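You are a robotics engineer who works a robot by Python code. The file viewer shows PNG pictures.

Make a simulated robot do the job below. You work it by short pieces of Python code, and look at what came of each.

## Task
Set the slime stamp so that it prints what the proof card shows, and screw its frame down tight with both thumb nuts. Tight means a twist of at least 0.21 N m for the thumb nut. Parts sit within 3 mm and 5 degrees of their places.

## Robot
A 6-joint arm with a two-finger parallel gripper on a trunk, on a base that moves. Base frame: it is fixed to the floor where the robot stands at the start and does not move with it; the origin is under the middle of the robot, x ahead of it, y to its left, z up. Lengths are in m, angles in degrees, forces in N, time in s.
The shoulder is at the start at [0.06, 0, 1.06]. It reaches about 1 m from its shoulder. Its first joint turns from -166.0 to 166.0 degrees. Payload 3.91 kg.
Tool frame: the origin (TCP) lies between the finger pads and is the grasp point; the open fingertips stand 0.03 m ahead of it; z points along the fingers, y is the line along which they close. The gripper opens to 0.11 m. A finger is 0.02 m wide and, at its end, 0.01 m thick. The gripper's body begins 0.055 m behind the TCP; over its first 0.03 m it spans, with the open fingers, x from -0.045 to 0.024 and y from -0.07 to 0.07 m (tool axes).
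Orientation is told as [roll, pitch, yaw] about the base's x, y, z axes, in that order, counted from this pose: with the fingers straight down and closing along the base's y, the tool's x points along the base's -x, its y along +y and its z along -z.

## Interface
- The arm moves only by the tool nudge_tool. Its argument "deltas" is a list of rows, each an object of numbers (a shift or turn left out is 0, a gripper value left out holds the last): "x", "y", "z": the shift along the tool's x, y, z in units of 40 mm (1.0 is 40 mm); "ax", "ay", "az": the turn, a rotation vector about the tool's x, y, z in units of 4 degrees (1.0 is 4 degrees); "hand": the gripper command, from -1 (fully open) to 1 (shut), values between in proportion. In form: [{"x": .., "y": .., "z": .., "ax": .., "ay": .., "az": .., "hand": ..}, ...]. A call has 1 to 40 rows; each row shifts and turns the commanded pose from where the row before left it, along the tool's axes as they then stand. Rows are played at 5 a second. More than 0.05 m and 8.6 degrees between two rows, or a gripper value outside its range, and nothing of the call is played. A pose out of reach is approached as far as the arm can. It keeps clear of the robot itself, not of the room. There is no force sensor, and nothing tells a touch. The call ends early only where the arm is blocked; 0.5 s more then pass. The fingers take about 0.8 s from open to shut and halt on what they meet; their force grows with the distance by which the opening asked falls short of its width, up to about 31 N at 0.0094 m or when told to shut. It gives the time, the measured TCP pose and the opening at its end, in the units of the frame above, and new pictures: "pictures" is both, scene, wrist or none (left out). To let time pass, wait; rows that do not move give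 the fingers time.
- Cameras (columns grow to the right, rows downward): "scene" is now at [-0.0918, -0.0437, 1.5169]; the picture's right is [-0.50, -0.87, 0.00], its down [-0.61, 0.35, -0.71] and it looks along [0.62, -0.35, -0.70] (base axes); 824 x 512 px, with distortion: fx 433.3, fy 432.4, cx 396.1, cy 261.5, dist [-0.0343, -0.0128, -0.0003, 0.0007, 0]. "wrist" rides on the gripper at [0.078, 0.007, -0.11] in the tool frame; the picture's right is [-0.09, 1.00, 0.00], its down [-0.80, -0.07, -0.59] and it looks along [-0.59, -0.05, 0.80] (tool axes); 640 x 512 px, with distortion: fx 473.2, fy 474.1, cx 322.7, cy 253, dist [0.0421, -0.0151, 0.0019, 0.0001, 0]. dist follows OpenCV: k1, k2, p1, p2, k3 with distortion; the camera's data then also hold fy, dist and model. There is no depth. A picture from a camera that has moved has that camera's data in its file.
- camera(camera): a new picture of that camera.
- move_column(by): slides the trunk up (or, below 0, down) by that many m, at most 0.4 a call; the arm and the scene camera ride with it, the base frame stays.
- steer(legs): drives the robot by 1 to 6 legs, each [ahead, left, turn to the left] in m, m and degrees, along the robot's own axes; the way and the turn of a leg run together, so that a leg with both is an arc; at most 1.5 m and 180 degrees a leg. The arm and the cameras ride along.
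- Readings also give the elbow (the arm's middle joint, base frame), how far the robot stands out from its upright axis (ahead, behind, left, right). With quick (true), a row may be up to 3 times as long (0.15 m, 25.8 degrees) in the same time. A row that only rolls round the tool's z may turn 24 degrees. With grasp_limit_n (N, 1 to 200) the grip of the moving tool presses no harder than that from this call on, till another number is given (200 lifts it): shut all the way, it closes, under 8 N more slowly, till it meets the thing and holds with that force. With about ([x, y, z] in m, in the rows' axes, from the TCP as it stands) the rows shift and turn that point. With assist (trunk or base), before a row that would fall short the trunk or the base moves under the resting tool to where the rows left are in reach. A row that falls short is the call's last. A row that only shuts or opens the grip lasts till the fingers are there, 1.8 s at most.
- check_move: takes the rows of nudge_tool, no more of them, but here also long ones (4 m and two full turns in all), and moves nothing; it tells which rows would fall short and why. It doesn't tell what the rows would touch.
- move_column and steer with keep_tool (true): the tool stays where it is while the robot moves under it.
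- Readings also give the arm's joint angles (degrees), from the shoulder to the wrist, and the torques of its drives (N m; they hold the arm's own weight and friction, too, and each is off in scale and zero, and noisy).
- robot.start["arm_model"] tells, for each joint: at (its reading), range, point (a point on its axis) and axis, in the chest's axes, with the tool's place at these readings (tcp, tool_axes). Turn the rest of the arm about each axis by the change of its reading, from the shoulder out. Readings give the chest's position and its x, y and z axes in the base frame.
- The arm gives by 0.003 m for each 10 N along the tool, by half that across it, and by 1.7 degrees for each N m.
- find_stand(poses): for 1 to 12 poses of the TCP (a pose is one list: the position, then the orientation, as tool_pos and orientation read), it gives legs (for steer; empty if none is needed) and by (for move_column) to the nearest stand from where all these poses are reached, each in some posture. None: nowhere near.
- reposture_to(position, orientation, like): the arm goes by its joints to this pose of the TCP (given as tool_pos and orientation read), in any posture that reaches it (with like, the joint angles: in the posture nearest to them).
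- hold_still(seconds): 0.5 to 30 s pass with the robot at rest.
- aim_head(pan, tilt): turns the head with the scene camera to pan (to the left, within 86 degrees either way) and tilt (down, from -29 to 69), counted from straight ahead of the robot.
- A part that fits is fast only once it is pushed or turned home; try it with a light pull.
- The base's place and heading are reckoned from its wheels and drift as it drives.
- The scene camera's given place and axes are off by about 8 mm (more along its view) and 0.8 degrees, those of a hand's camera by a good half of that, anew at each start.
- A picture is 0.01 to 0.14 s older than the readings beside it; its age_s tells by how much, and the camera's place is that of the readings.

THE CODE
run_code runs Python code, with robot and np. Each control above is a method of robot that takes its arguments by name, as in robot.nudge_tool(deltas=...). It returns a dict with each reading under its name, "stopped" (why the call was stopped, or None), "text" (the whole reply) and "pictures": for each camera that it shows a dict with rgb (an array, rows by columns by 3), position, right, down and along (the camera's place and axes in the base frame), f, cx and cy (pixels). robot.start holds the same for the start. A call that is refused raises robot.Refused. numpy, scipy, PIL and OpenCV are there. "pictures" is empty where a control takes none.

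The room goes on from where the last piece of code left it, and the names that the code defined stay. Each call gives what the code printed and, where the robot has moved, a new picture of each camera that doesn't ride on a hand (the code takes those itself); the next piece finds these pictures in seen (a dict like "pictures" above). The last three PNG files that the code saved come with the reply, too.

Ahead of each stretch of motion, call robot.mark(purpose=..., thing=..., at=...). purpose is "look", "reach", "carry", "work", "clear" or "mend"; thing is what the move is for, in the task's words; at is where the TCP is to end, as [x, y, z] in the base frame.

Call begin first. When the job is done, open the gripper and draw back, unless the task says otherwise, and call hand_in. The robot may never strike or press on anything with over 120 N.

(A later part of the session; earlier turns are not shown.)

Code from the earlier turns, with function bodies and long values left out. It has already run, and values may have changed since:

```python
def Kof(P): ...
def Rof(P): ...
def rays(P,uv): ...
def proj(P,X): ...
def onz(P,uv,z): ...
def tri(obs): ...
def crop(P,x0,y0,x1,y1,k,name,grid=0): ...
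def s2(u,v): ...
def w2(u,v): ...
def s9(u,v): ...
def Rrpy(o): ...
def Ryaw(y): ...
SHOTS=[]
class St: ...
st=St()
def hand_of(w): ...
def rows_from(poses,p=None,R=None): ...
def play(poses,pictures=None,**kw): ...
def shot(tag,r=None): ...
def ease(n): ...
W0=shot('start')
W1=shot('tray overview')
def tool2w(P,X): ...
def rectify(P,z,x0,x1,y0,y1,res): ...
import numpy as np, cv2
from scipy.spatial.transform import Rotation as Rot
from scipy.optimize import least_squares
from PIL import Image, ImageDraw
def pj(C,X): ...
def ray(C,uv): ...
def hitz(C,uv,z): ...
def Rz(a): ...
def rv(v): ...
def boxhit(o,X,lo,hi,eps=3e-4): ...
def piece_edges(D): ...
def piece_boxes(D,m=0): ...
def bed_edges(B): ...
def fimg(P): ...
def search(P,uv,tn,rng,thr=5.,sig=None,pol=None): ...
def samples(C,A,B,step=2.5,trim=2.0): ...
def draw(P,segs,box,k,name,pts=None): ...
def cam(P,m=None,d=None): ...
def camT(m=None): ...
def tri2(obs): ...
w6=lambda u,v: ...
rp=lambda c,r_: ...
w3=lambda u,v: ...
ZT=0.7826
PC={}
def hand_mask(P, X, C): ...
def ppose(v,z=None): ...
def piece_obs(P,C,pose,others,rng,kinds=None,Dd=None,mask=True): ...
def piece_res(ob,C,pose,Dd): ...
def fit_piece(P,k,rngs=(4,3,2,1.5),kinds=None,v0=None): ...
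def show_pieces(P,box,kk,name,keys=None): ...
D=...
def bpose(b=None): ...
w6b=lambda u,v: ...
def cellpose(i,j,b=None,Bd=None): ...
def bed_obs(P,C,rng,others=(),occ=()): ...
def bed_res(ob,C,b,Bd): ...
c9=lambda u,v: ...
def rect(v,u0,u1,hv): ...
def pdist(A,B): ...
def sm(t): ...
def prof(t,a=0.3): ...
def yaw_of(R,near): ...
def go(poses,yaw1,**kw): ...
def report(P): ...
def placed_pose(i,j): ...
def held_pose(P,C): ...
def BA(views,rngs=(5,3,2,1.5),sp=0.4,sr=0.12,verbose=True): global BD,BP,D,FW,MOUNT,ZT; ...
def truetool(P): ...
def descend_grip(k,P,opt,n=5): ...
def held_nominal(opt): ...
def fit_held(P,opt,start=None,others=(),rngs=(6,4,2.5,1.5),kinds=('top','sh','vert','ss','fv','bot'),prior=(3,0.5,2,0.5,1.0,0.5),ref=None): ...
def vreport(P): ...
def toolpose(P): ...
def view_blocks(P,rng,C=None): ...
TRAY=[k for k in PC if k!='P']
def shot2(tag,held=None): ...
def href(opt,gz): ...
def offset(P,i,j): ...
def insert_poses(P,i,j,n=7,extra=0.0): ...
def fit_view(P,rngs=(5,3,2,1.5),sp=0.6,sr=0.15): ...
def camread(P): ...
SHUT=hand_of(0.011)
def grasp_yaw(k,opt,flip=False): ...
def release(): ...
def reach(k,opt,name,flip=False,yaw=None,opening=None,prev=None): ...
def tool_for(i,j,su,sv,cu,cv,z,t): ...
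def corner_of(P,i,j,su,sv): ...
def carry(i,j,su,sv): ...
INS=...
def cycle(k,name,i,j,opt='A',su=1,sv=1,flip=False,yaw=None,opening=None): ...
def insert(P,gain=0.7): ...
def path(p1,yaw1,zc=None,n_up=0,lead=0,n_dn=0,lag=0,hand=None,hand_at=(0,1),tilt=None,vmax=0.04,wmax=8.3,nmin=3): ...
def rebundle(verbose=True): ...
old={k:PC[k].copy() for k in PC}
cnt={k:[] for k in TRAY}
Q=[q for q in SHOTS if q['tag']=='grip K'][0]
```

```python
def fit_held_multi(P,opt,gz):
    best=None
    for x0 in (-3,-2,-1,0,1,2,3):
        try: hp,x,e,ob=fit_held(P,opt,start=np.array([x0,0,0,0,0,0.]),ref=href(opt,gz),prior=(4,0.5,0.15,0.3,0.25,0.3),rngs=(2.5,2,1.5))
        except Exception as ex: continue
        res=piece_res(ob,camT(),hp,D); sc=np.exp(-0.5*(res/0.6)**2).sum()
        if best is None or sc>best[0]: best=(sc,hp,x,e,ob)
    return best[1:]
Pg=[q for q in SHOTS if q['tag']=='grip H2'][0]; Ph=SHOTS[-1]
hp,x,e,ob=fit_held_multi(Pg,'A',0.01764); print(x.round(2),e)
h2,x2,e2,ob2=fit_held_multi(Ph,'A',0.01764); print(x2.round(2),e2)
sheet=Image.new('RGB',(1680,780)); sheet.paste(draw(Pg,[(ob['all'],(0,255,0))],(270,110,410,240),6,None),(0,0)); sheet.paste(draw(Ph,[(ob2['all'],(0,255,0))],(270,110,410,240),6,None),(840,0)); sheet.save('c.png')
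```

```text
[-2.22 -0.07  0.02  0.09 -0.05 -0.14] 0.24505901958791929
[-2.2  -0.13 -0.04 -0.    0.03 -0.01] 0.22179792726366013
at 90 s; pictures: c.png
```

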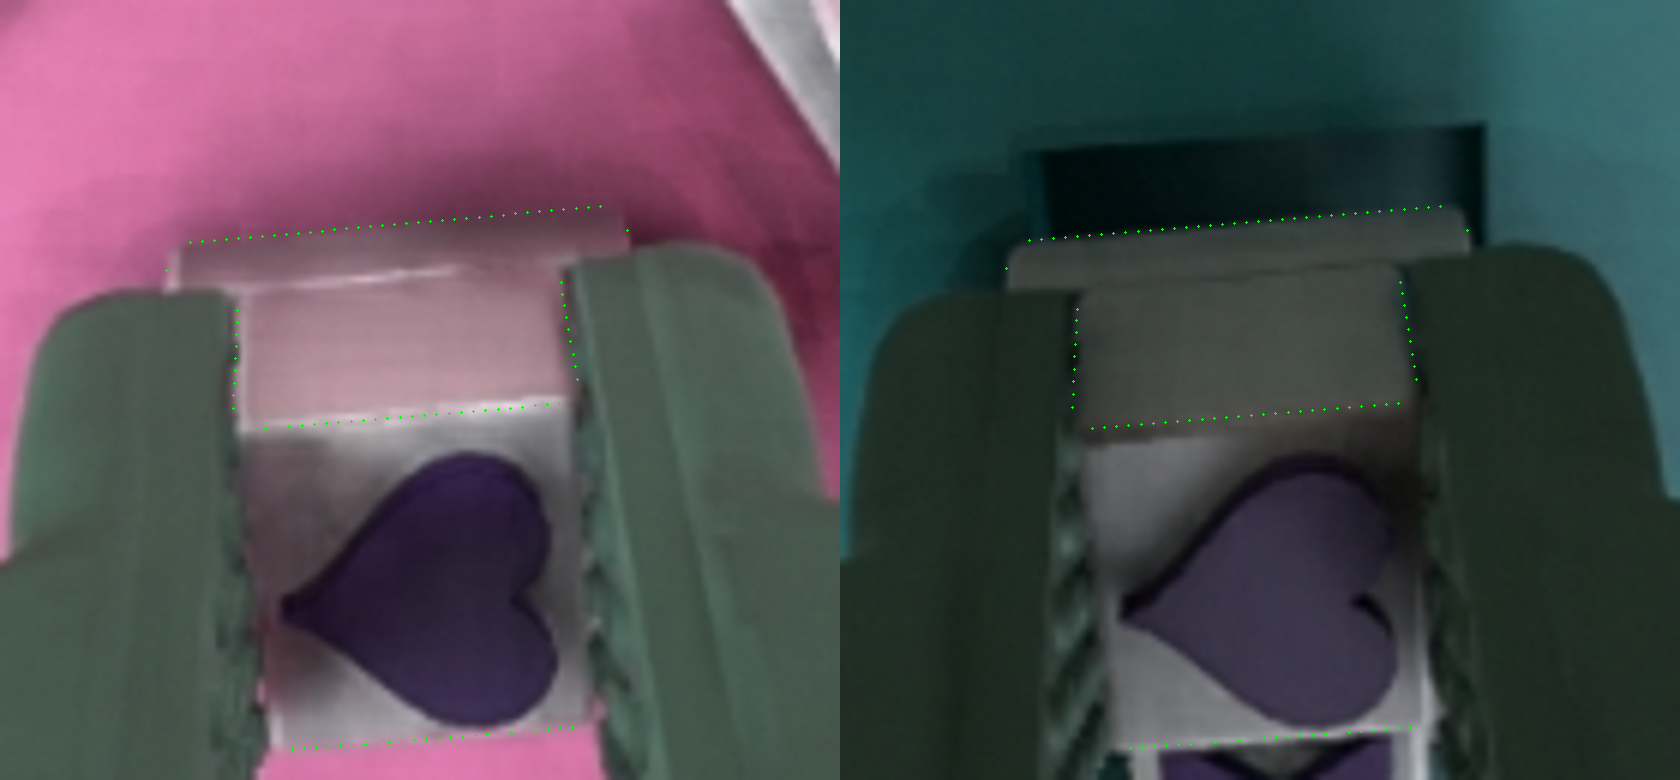

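```python
st.held=Ph['held']=Pg['held']=h2
INS0=list(INS)
_insert=insert
def insert(P,gain=0.7):
    global INS
    cq,a=corner_of(P,*st.cell)
    INS=([(-0.7,-0.7,2.8,1)] if np.abs(cq[:2]+0.7).max()>1.25 else [])+INS0
    return _insert(P,gain)
def reach(k,opt,name,flip=False,yaw=None,opening=None):
    yaw=grasp_yaw(k,opt,flip) if yaw is None else yaw
    tgt=np.array([PC[k][0],PC[k][1],ZT+0.0178])+[0.0005,0.0005,0]
    poses=path(tgt,yaw,zc=0.86,n_up=6,lead=3,n_dn=7,lag=3,hand=opening,hand_at=(0.4,1))
    assert len(poses)<=39
    c=robot.check_move(deltas=rows_from(poses)); assert 'every row is in reach' in c['text'],c['text']
    robot.mark(purpose='reach',thing='type block '+name,at=tgt.tolist())
    r=go(poses+[(poses[-1][0],poses[-1][1],SHUT)],yaw)
    assert not r['stopped'] and 0.0155<r['width']<0.019,r['text']
    TRAY.remove(k)
    P=shot2('grip '+k,held_nominal(opt)); fit_view(P)
    pt,Rt=truetool(P); gz=0.5*(pt[2]-ZT)+0.5*(st.p[2]-ZT)
    hp,x,e,ob=fit_held_multi(P,opt,gz); P['held']=hp
    print('held',k,'gz',round(gz*1e3,2),x.round(2),'res',round(e,2))
    st.held=hp; st.k=k; st.opt=opt; st.name=name
    return P,ob
Q,ok=insert(Ph); print(ok)
```

```text
t 92.6 pos [0.6197, 0.0456, 0.818] ori [0.0, 0.1, -94.8] w 0.0174 | err mm [-1.2 -0.9  1.3] deg [ 0.13 -0.01 -0.16] stopped None
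seat 05 view d [-0.19 -0.25  0.47  0.03  0.04 -0.19] n 248 res 0.07
hover err [-0.19 -0.64  0.18] seat offset [-0.12  0.21 -7.88] ang [ 0.02  0.04 -0.26] z err read 0.3 tq [0.6, -18.79, -0.31, -7.31, -0.84, -0.06, -0.08]
True
at 93 s; pictures: scene, b.png
```

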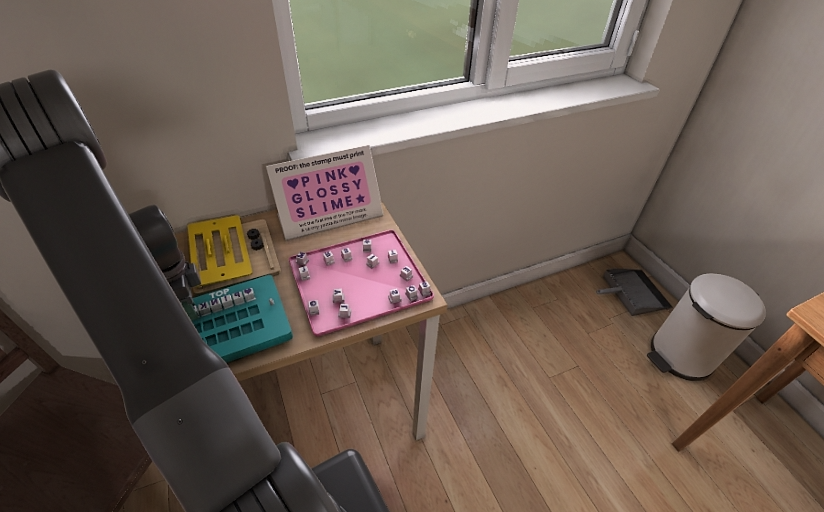

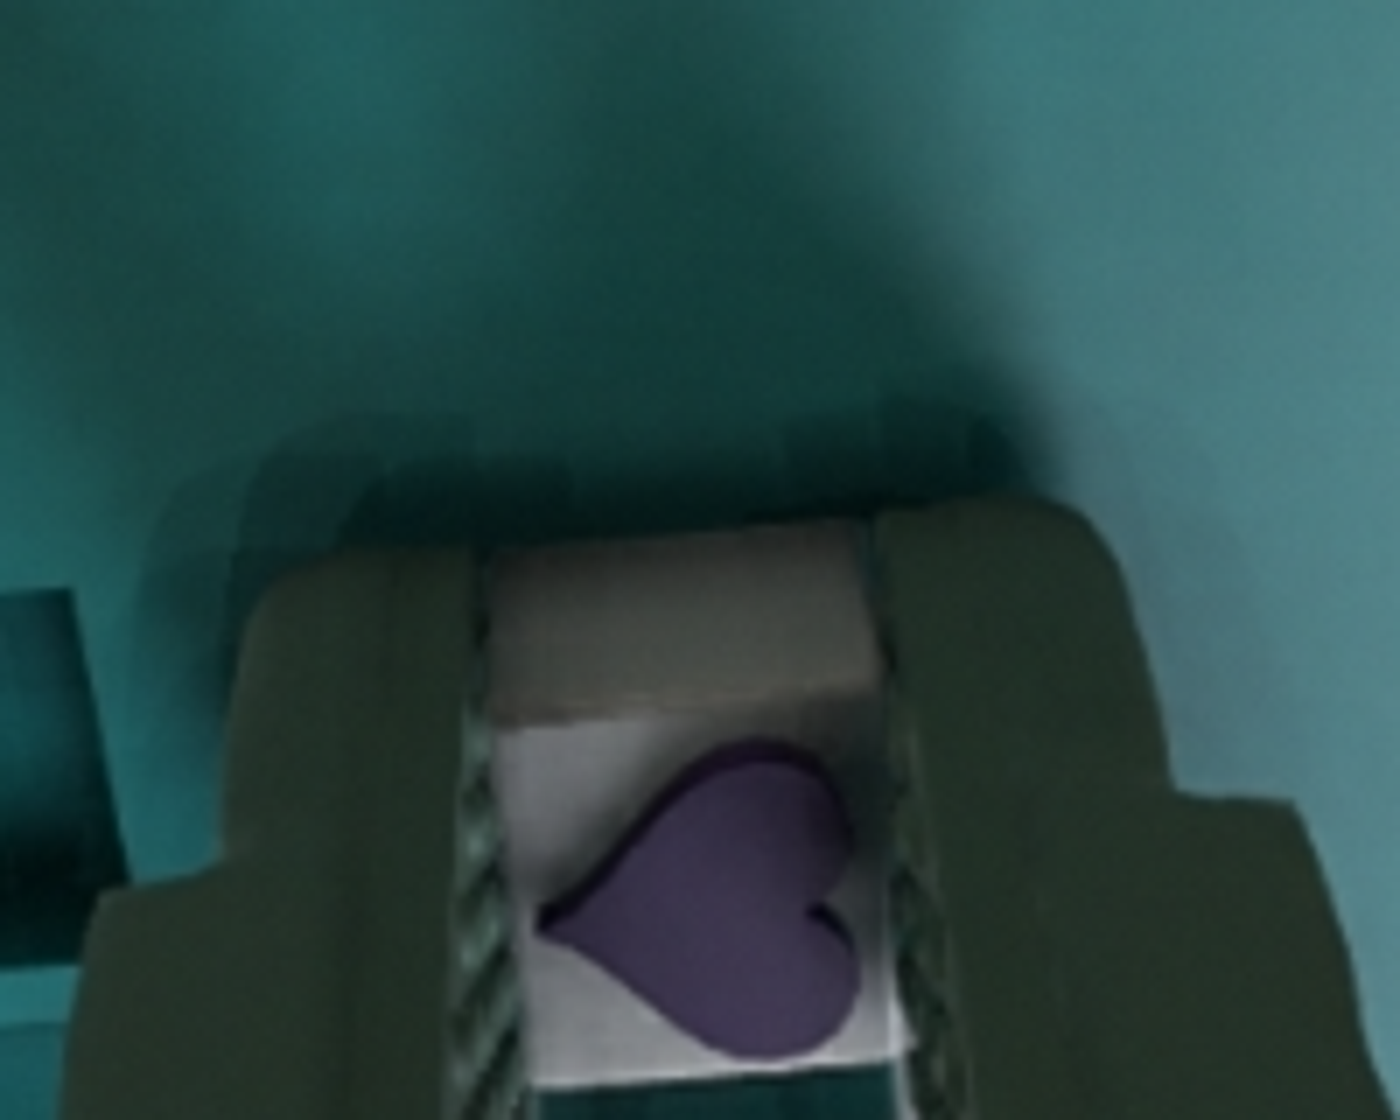

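```python
def rect2(P,z,x0,x1,y0,y1,res,C=None):
    C=cam(P) if C is None else C
    xs=x1-res*np.arange(int(round((x1-x0)/res))); ys=y1-res*np.arange(int(round((y1-y0)/res)))
    X,Y=np.meshgrid(xs,ys,indexing='ij'); W_=np.stack([X,Y,np.full(X.shape,z)],-1)
    uv=pj(C,W_).astype(np.float32); Yc=(W_-C[0])@C[1]; uv[(Yc[...,2]<0.02)|(np.abs(Yc[...,0])>Yc[...,2])|(np.abs(Yc[...,1])>Yc[...,2])]=-10
    return cv2.remap(P['rgb'],uv[...,0],uv[...,1],cv2.INTER_CUBIC)
T_=lambda t:[q for q in SHOTS if q['tag']==t][-1]
ims=[rect2(Q,0.772,0.44,0.60,-0.215,-0.155,0.00015) for Q in (W0,W1,T_('hover P'),T_('grip H1'))]
im=Image.fromarray(np.hstack(ims)); d=ImageDraw.Draw(im)
for n in range(4):
    for s in(-1,1):
        q=rect(PC['G'],s*0.009,s*0.027,0.0105); d.polygon([((-0.155-y)/0.00015+400*n,(0.60-x)/0.00015) for x,y in q],outline=(0,255,0))
im.save('a.png')
```

```text
at 93 s; pictures: a.png
```

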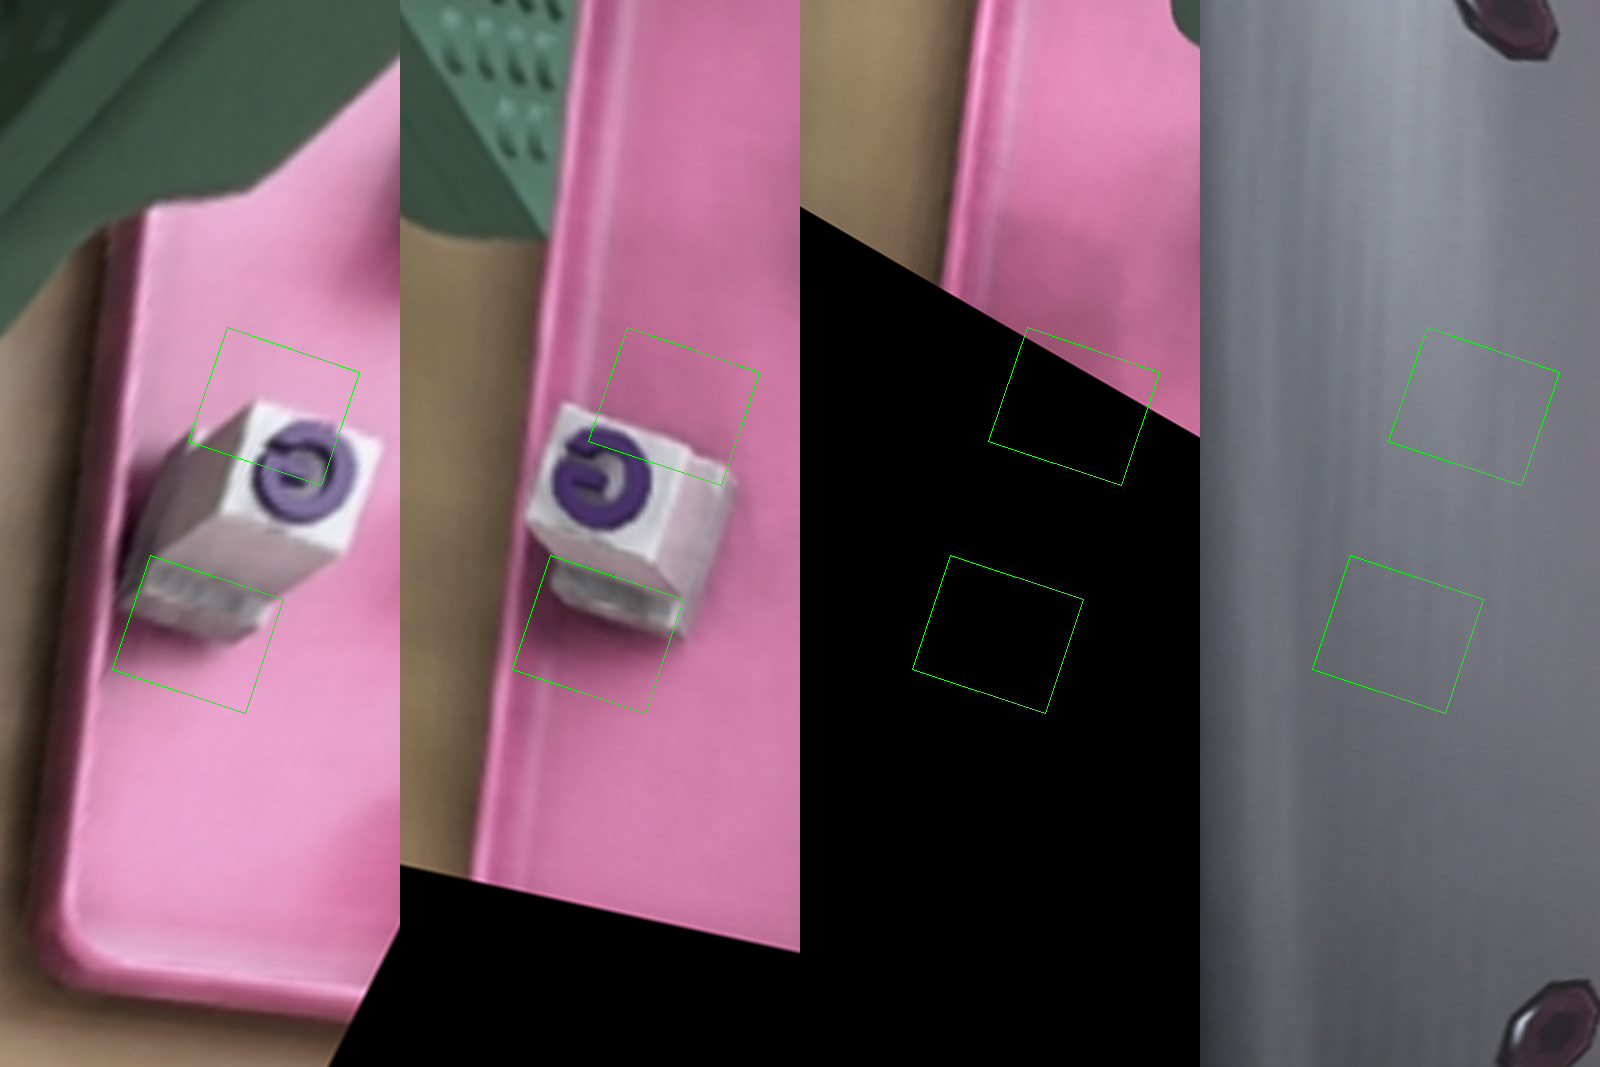

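```python
ok=cycle('G','G',1,0)
```

```text
t 93.3 pos [0.6193, 0.0442, 0.8165] ori [-0.1, -0.1, -94.9] w 0.0301 | err mm [-1.6 -2.3 -0.2] deg [-0.06  0.1  -0.26] stopped None
t 98.1 pos [0.5216, -0.1906, 0.8045] ori [-0.2, 0.1, -108.4] w 0.0174 | err mm [-0.8 -0.6  0.2] deg [0.16 0.16 0.1 ] stopped None
no features
held G gz 17.8 [ 0.95 -0.12 -0.04 -0.01 -0.18  0.08] res 0.29
t 100.7 pos [0.5693, -0.073, 0.8314] ori [-3.1, -3.3, -94.6] w 0.0174 | err mm [-1.2 -1.2  1.5] deg [-0.07  0.29 -0.22] stopped None
hover 10 view d [ 0.64 -0.37  0.72 -0.01  0.04 -0.09] n 386 res 0.08
shift in hand [-0.09  0.02 -0.   -0.    0.02  0.03] res 0.2 corner [-0.04 -1.05  4.22] ang [-3.41  2.84 -0.09]
t 102.8 pos [0.5681, -0.0747, 0.8191] ori [-0.1, 0.2, -94.5] w 0.0174 | err mm [-0.5 -1.4  2.3] deg [ 0.02  0.09 -0.08] stopped None
seat 10 view d [ 0.22 -0.    1.15 -0.24  0.14 -0.18] n 393 res 0.08
hover err [ 0.61 -0.38  0.73] seat offset [-0.31  0.06 -7.36] ang [-0.25  0.13 -0.14] z err read 0.9 tq [0.23, -17.17, -0.1, -4.7, -0.68, -0.06, 0.04]
SEATED
at 103 s; pictures: scene, c.png
```

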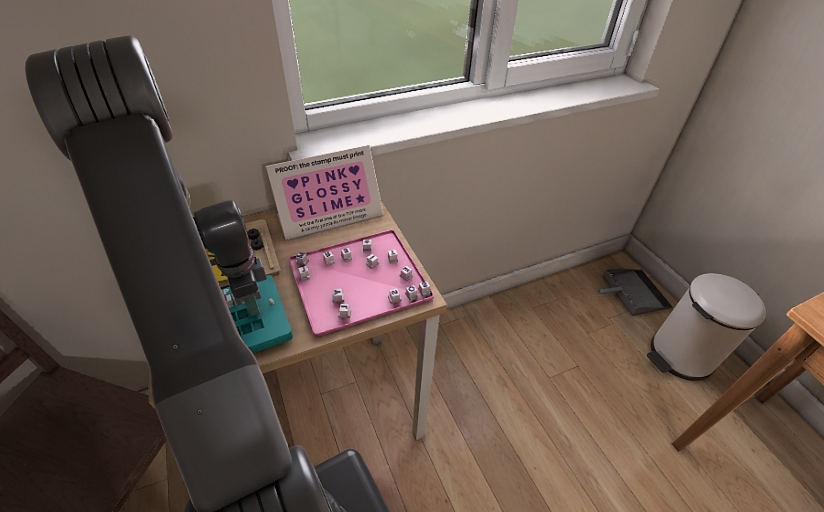

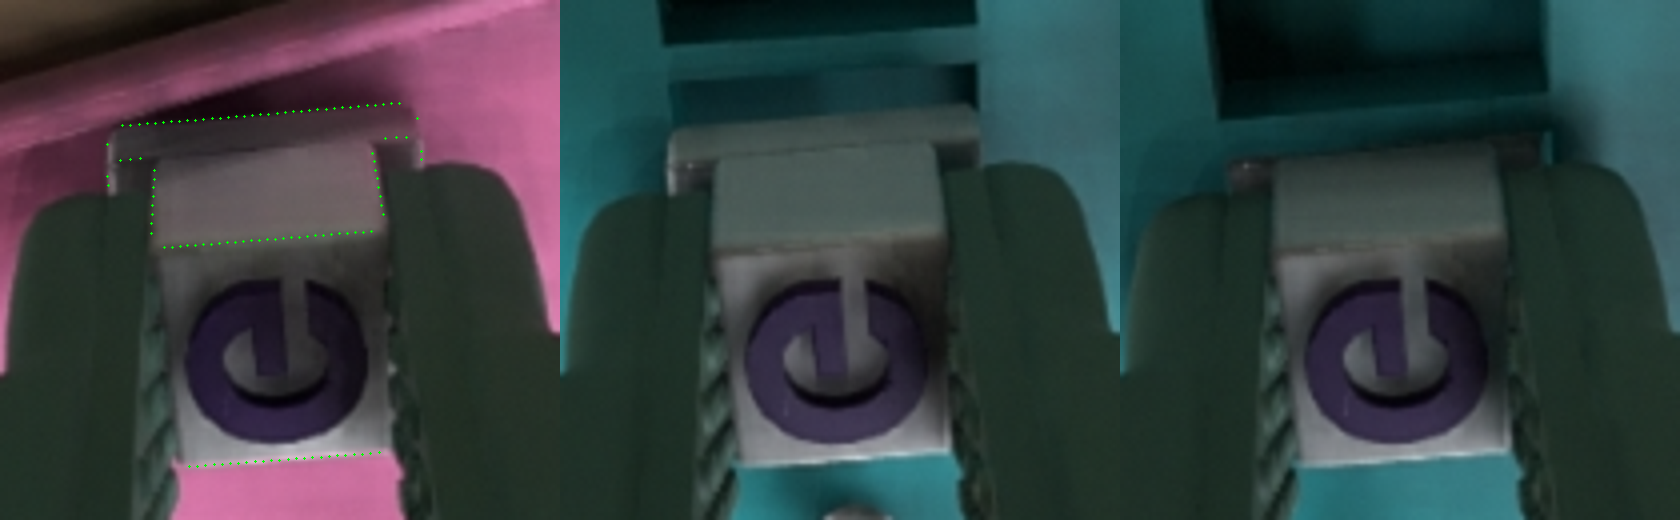

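```python
import os, shutil
def run(seq):
    for n,(args,kw) in enumerate(seq):
        ok=cycle(*args,**kw); os.rename('c.png','tmp.png'); Image.open('tmp.png').save('c%d.png'%n); os.remove('tmp.png')
        if not ok: break
run([(('L1','L',1,1),{}),(('O','O',1,2),{})])
```

```text
t 103.9 pos [0.567, -0.0739, 0.8171] ori [0.0, 0.3, -94.7] w 0.0301 | err mm [-1.6 -0.6  0.3] deg [ 0.12 -0.02 -0.28] stopped None
t 107.1 pos [0.6279, -0.2085, 0.8057] ori [-0.3, 0.0, -97.6] w 0.0173 | err mm [-2.2 -0.5  1.4] deg [0.04 0.3  0.04] stopped None
grip L1 view d [-0.75  0.37  0.66 -0.02  0.03 -0.06] n 206 res 0.4
held L1 gz 18.13 [-0.2  -0.07 -0.04 -0.08 -0.15  0.09] res 0.24
t 110.1 pos [0.5708, -0.0448, 0.831] ori [-3.0, -3.2, -94.4] w 0.0173 | err mm [-1.7  1.9  0.8] deg [ 0.06  0.11 -0.02] stopped None
hover 11 view d [ 0.21  1.05  0.03  0.03  0.03 -0.05] n 393 res 0.08
shift in hand [-0.04 -0.03 -0.   -0.01  0.01  0.07] res 0.21 corner [-0.59  0.37  3.53] ang [-3.37  2.83 -0.05]
t 112.1 pos [0.5699, -0.0483, 0.8196] ori [0.1, 0.0, -94.4] w 0.0173 | err mm [-1.   0.9  2.3] deg [-0.16 -0.17  0.04] stopped None
seat 11 view d [ 0.28  0.76  1.04 -0.26  0.06  0.07] n 412 res 0.08
hover err [0.18 1.07 0.03] seat offset [ 0.12 -0.16 -7.27] ang [-0.26  0.04  0.09] z err read 1.1 tq [1.52, -15.91, -0.25, -4.94, -0.79, 0.12, -0.03]
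SEATED
t 112.9 pos [0.5694, -0.0494, 0.8191] ori [-0.1, 0.1, -94.3] w 0.0301 | err mm [-1.5 -0.2  1.8] deg [-0.04  0.03  0.14] stopped None
t 117.9 pos [0.4509, -0.3986, 0.8044] ori [-0.3, -0.1, -92.3] w 0.0171 | err mm [-3.5 -1.2  0.1] deg [-0.09  0.3  -0.27] stopped None
grip O view d [-0.67 -0.27  0.74 -0.   -0.12  0.03] n 256 res 0.41
held O gz 18.17 [ 1.   -0.09 -0.01 -0.01 -0.    0.07] res 0.24
t 122.6 pos [0.5725, -0.026, 0.8312] ori [-2.9, -3.1, -94.2] w 0.0171 | err mm [-1.8 -2.1  0.9] deg [0.3  0.06 0.19] stopped None
hover 12 view d [-1.01 -0.84 -0.38  0.09  0.01  0.17] n 412 res 0.09
shift in hand [ 0.06  0.05  0.   -0.   -0.04 -0.02] res 0.28 corner [-1.67 -1.52  3.13] ang [-3.31  2.81  0.17]
t 124.7 pos [0.5724, -0.0254, 0.8203] ori [0.1, -0.2, -94.6] w 0.0171 | err mm [-1.1 -0.3  2.8] deg [-0.21 -0.1  -0.03] stopped None
seat 12 view d [-0.24  0.27  0.92 -0.36  0.15 -0.02] n 407 res 0.08
hover err [-1.01 -0.78 -0.38] seat offset [ 0.31  0.58 -7.28] ang [-0.37  0.12 -0.1 ] z err read 1.7 tq [-0.32, -17.27, -0.03, -5.61, -0.46, -0.23, 0.02]
SEATED
at 125 s; pictures: scene, c0.png, c1.png
```

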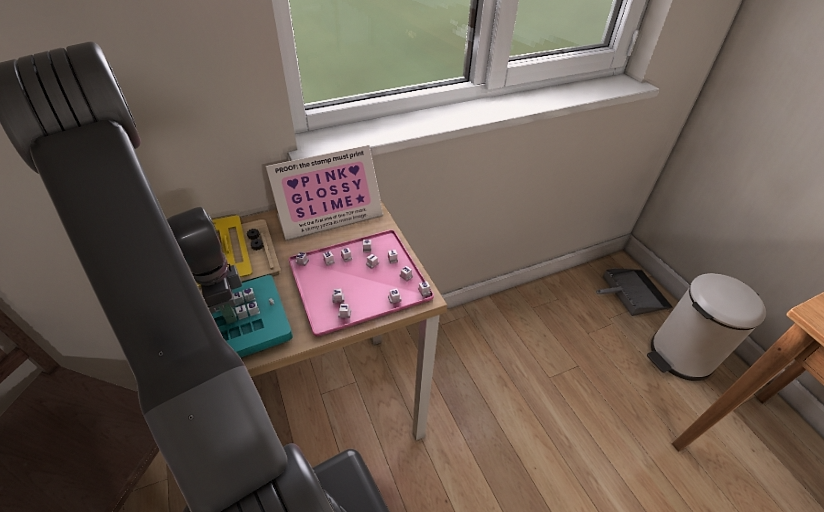

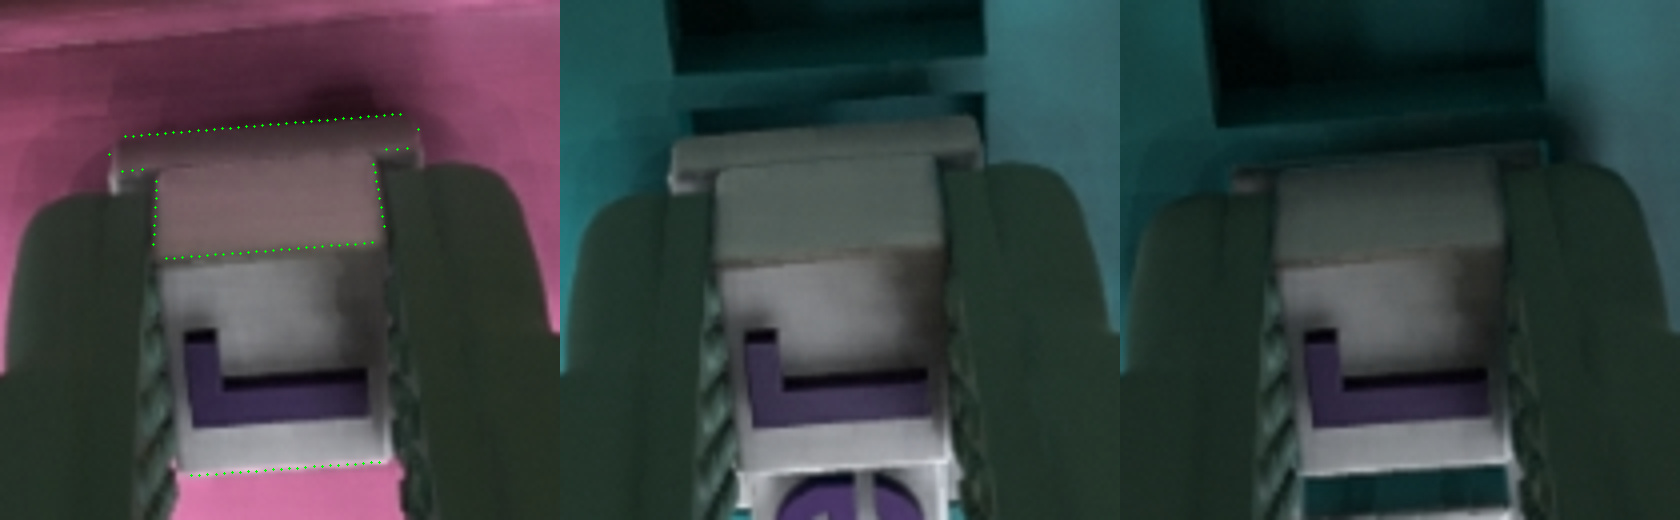

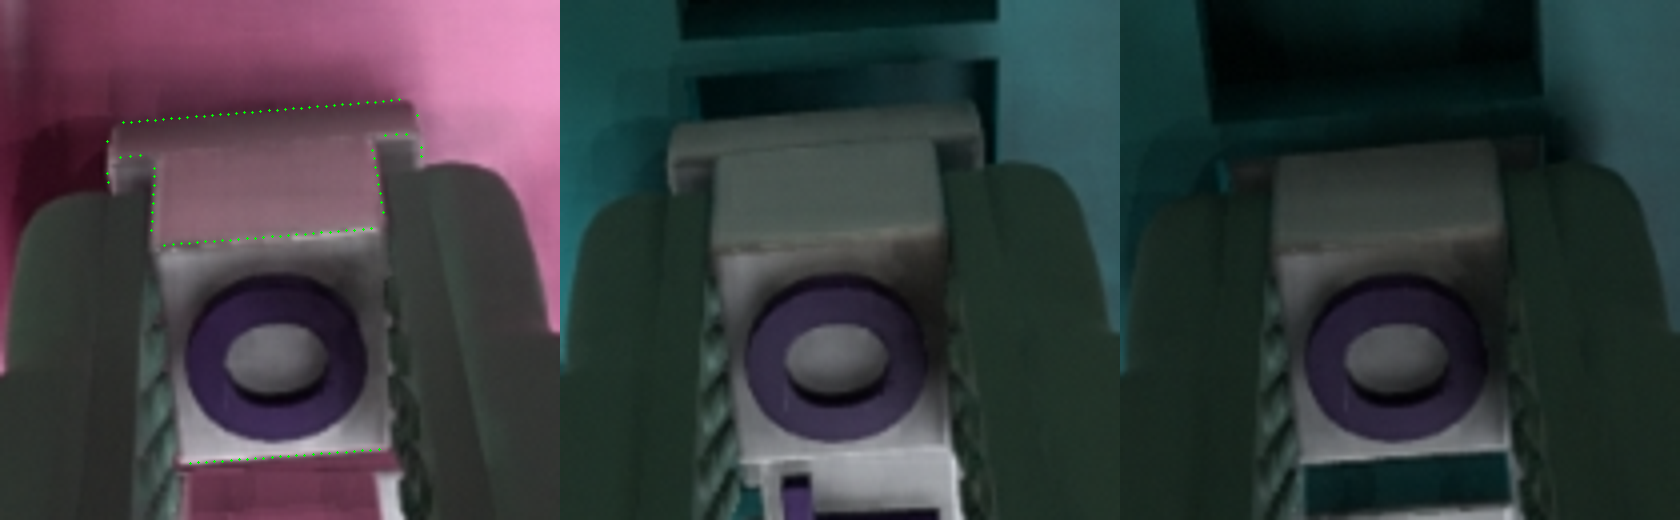

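```python
rebundle(False)
def glyph(P,pose,h=0.0015,res=0.00006,half=0.011):
    C=cam(P); o,R=pose; g=np.arange(half,-half,-res); U,V=np.meshgrid(g,g,indexing='ij')
    X=np.stack([U,V,np.full(U.shape,h)],-1)@R.T+o; uv=pj(C,X).astype(np.float32)
    return cv2.remap(P['rgb'],uv[...,0],uv[...,1],cv2.INTER_CUBIC)
tiles=[]
for k in('S1','S2','S3'):
    row=[]
    for Q in SHOTS:
        if k not in Q['tray']: continue
        C=cam(Q); o,R=ppose(PC[k]); Y=(o-C[0])@C[1]
        if Y[2]<0.05 or abs(Y[0]/Y[2])>0.7 or abs(Y[1]/Y[2])>0.55: continue
        pts=np.array([(a,b,0.0015) for a in(-.007,0,.007) for b in(-.006,0,.006)])@R.T+o
        if hand_mask(Q,pts,C).any(): continue
        row.append((np.linalg.norm(Y),Q))
    row.sort(key=lambda t:t[0]); print(k,[(q['tag'],round(d,2)) for d,q in row])
    t=[glyph(q,ppose(PC[k])) for d,q in row[:4]]; t+= [np.zeros_like(t[0])]*(4-len(t)); tiles.append(np.hstack(t))
Image.fromarray(np.vstack(tiles)).save('a.png')
```

```text
S1 [('tray overview', np.float64(0.42))]
S2 [('grip O', np.float64(0.13)), ('tray overview', np.float64(0.35))]
S3 [('grip O', np.float64(0.17)), ('tray overview', np.float64(0.37))]
at 125 s; pictures: a.png
```

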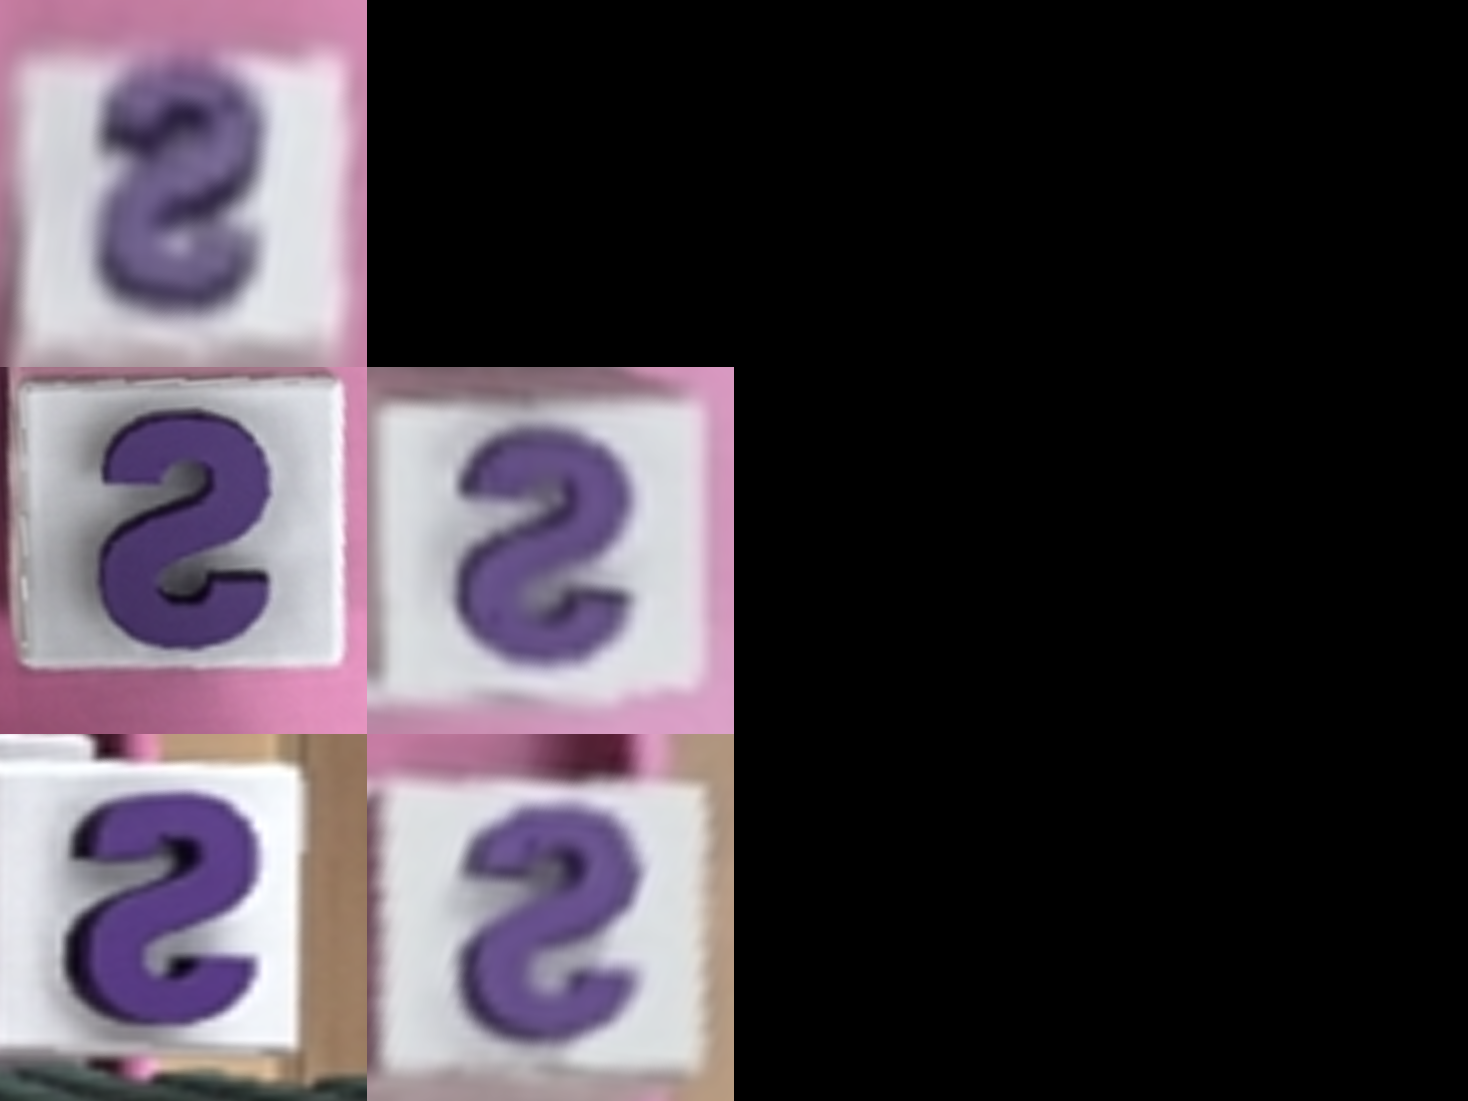

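```python
Spath="M 317 -7 Q 240 -7 179 18 Q 118 43 81.5 92 Q 45 141 43 210 L 225 210 Q 229 171 252 150.5 Q 275 130 312 130 Q 350 130 372 147.5 Q 394 165 394 196 Q 394 222 376.5 239 Q 359 256 333.5 267 Q 308 278 261 292 Q 193 313 150 334 Q 107 355 76 396 Q 45 437 45 503 Q 45 601 116 656.5 Q 187 712 301 712 Q 417 712 488 656.5 Q 559 601 564 502 L 379 502 Q 377 536 354 555.5 Q 331 575 295 575 Q 264 575 245 558.5 Q 226 542 226 511 Q 226 477 258 458 Q 290 439 358 417 Q 426 394 468.5 373 Q 511 352 542 312 Q 573 272 573 209 Q 573 149 542.5 100 Q 512 51 454 22 Q 396 -7 317 -7"
tk=Spath.split(); pts=[]; i=0
while i<len(tk):
    c=tk[i]
    if c=='M': cur=np.array(tk[i+1:i+3],float); i+=3
    elif c=='L':
        e=np.array(tk[i+1:i+3],float); pts+=[cur+(e-cur)*t for t in np.linspace(0,1,12,endpoint=False)]; cur=e; i+=3
    else:
        m=np.array(tk[i+1:i+3],float); e=np.array(tk[i+3:i+5],float); n=max(3,int(np.linalg.norm(e-cur)/16)); pts+=[(1-t)**2*cur+2*t*(1-t)*m+t*t*e for t in np.linspace(0,1,n,endpoint=False)]; cur=e; i+=5
SP=(np.array(pts)-[308,352.5])*2e-5   # x -> +v (mirrored), y -> +u
SP=np.c_[SP[:,1],SP[:,0]]
def s_test(Q,pose,C=None):
    C=cam(Q) if C is None else C; o,R=pose; out=[]
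    for sgn in(1,-1):
        G=SP*sgn; tg=np.roll(G,-1,0)-np.roll(G,1,0); tg/=np.linalg.norm(tg,axis=1)[:,None]
        area=np.sum(G[:,0]*np.roll(G[:,1],-1)-G[:,1]*np.roll(G[:,0],-1)); nr=np.c_[tg[:,1],-tg[:,0]]*np.sign(area)
        vd=((o-C[0])@R); vd=vd[:2]/abs(vd[2]); far=(nr@vd)>0
        turn=np.abs(np.cross(np.roll(tg,1,0),np.roll(tg,-1,0)))<0.6
        poly=(G*1e4).astype(np.float32); hid=np.array([any(cv2.pointPolygonTest(poly,tuple(map(float,(g+n_*0.0003+(s_*vd if f else -s_*vd))*1e4)),False)>0 for s_ in(0.0007,0.0015,0.002)) for g,f,n_ in zip(G,far,nr)])
        use=turn&~hid
        def mdl(x):
            g=(G*(1+x[3]*0.01)+nr*x[5]*1e-3)@Rz(x[2])[:2,:2].T+x[:2]*1e-3
            return pj(C,np.c_[g,np.where(far,0.0015+x[4]*1e-3,0)]@R.T+o)
        x=np.zeros(6)
        for rng in(3,2,1.5,1.2):
            uv=mdl(x); tn=pj(C,np.c_[G+tg*1e-4,np.zeros(len(G))]@R.T+o)-pj(C,np.c_[G,np.zeros(len(G))]@R.T+o); tn/=np.linalg.norm(tn,axis=1)[:,None]
            on=pj(C,np.c_[G+nr*1e-4,np.zeros(len(G))]@R.T+o)-pj(C,np.c_[G,np.zeros(len(G))]@R.T+o); pol=np.sign((on*np.c_[-tn[:,1],tn[:,0]]).sum(1))
            m,n,ok,g=search(Q,uv,tn,rng,pol=pol); u=use&ok
            r=least_squares(lambda y:((mdl(y)-m)*n).sum(1)[u],x,loss='soft_l1',f_scale=0.3); x=r.x
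        out.append((round(float(np.sqrt(np.mean(np.minimum(r.fun**2,0.6**2)))),3),int(u.sum()),x.round(2).tolist()))
    return out
for k,t in(('S1','grip K'),('S1','grip L1'),('S2','grip O'),('S3','grip O'),('S2','tray overview'),('S3','tray overview'),('S1','tray overview')):
    try: print(k,t,*s_test(T_(t),ppose(PC[k])),sep='\n   ')
    except Exception as ex: print(k,t,ex)
```

```text
S1
   grip K
   (0.264, 173, [-0.03, -0.25, -0.31, -2.33, 0.5, -0.02])
   (0.168, 171, [0.03, -0.27, -0.45, -2.21, 0.46, -0.02])
S1
   grip L1
   (0.127, 10, [2.3, -2.65, -5.25, 37.87, -12.51, 11.67])
   (0.13, 13, [0.26, 59.49, -2.92, -2.94, 34.46, 5.97])
S2
   grip O
   (0.166, 175, [1.19, -0.03, 0.27, -2.7, 0.36, -0.01])
   (0.341, 113, [1.22, 0.05, 1.96, -2.59, 2.35, -0.0])
S3
   grip O
   (0.157, 173, [0.56, 0.91, -0.59, -3.27, 0.31, 0.01])
   (0.225, 172, [0.61, 0.91, -0.24, -3.11, 0.34, -0.0])
S2
   tray overview
   (0.191, 181, [0.1, 0.16, 0.24, -5.44, -0.8, 0.23])
   (0.199, 179, [0.16, 0.17, 0.55, -5.18, -0.69, 0.2])
S3
   tray overview
   (0.176, 176, [-0.28, -0.08, 0.24, -3.86, 0.32, 0.02])
   (0.167, 171, [-0.25, -0.08, 0.09, -3.59, 0.43, -0.01])
S1
   tray overview
   (0.177, 163, [-0.06, 0.26, -0.73, -4.58, 0.44, -0.15])
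   (0.178, 162, [-0.01, 0.22, -0.87, -4.49, 0.39, -0.15])
at 125 s; pictures: none, as the robot has not moved
```

```python
PC['S1'][2]+=180
run([(('S3','S',1,3),{}),(('S2','S',1,4),{})])
```

```text
t 126.1 pos [0.5713, -0.0265, 0.8184] ori [0.0, -0.2, -94.6] w 0.0302 | err mm [-2.2 -1.4  0.9] deg [-0.2   0.   -0.03] stopped None
t 132.1 pos [0.4489, -0.4304, 0.8055] ori [-0.3, 0.1, -96.5] w 0.0172 | err mm [-2.3 -1.3  1.2] deg [0.13 0.29 0.22] stopped None
grip S3 view d [-0.36 -0.74  0.11 -0.04 -0.02  0.02] n 171 res 0.3
held S3 gz 17.86 [ 1.23 -0.04 -0.04  0.01  0.01  0.02] res 0.27
t 137.5 pos [0.5763, -0.0001, 0.8288] ori [-2.8, -3.2, -94.5] w 0.0172 | err mm [ 0.2  0.1 -0.9] deg [ 0.2  -0.01 -0.08] stopped None
hover 13 view d [ 0.3  -0.02 -0.51  0.05 -0.08 -0.1 ] n 400 res 0.08
shift in hand [-0.02 -0.06 -0.   -0.    0.    0.06] res 0.24 corner [-0.33 -0.68  3.01] ang [-3.35  2.73 -0.1 ]
t 139.6 pos [0.5742, -0.0026, 0.8182] ori [0.0, 0.0, -94.5] w 0.0172 | err mm [-0.2 -0.8  1.3] deg [ 0.01  0.01 -0.05] stopped None
seat 13 view d [ 0.56 -0.07  0.9  -0.16  0.12 -0.05] n 411 res 0.07
hover err [ 0.35  0.02 -0.51] seat offset [ 0.25 -0.18 -7.26] ang [-0.17  0.1  -0.  ] z err read 0.7 tq [2.12, -17.3, -0.27, -5.78, -1.12, -0.03, 0.01]
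SEATED
t 140.3 pos [0.5736, -0.0032, 0.8171] ori [-0.1, 0.0, -94.5] w 0.03 | err mm [-0.8 -1.4  0.2] deg [ 0.02  0.11 -0.05] stopped None
t 146.2 pos [0.4636, -0.359, 0.8048] ori [0.0, 0.2, -11.6] w 0.017 | err mm [-1.   0.5  0.5] deg [ 0.04  0.2  -0.08] stopped None
grip S2 view d [-0.33 -0.22 -0.41 -0.05  0.04  0.02] n 27 res 0.11
held S2 gz 17.6 [ 0.65 -0.15  0.01  0.04 -0.02 -0.08] res 0.15
t 151.4 pos [0.577, 0.0221, 0.831] ori [-2.8, -3.5, -94.4] w 0.017 | err mm [-1.2 -2.3  1.5] deg [-0.12  0.05  0.11] stopped None
hover 14 view d [-0.1  -0.52  0.51 -0.04  0.04  0.1 ] n 290 res 0.09
shift in hand [-0.07  0.06 -0.   -0.01  0.02  0.05] res 0.21 corner [-0.79 -1.24  4.  ] ang [-3.44  2.83  0.1 ]
t 153.5 pos [0.5757, 0.0219, 0.8192] ori [-0.2, -0.2, -94.5] w 0.017 | err mm [-1.1 -1.2  2.8] deg [-0.2   0.26  0.14] stopped None
seat 14 view d [ 0.16 -0.4   1.32 -0.12  0.14  0.17] n 279 res 0.08
hover err [-0.12 -0.55  0.51] seat offset [ 0.15 -0.09 -7.12] ang [-0.13  0.13  0.12] z err read 0.8 tq [1.18, -17.48, -0.21, -6.63, -1.21, -0.26, 0.03]
SEATED
at 153 s; pictures: scene, c0.png, c1.png
```

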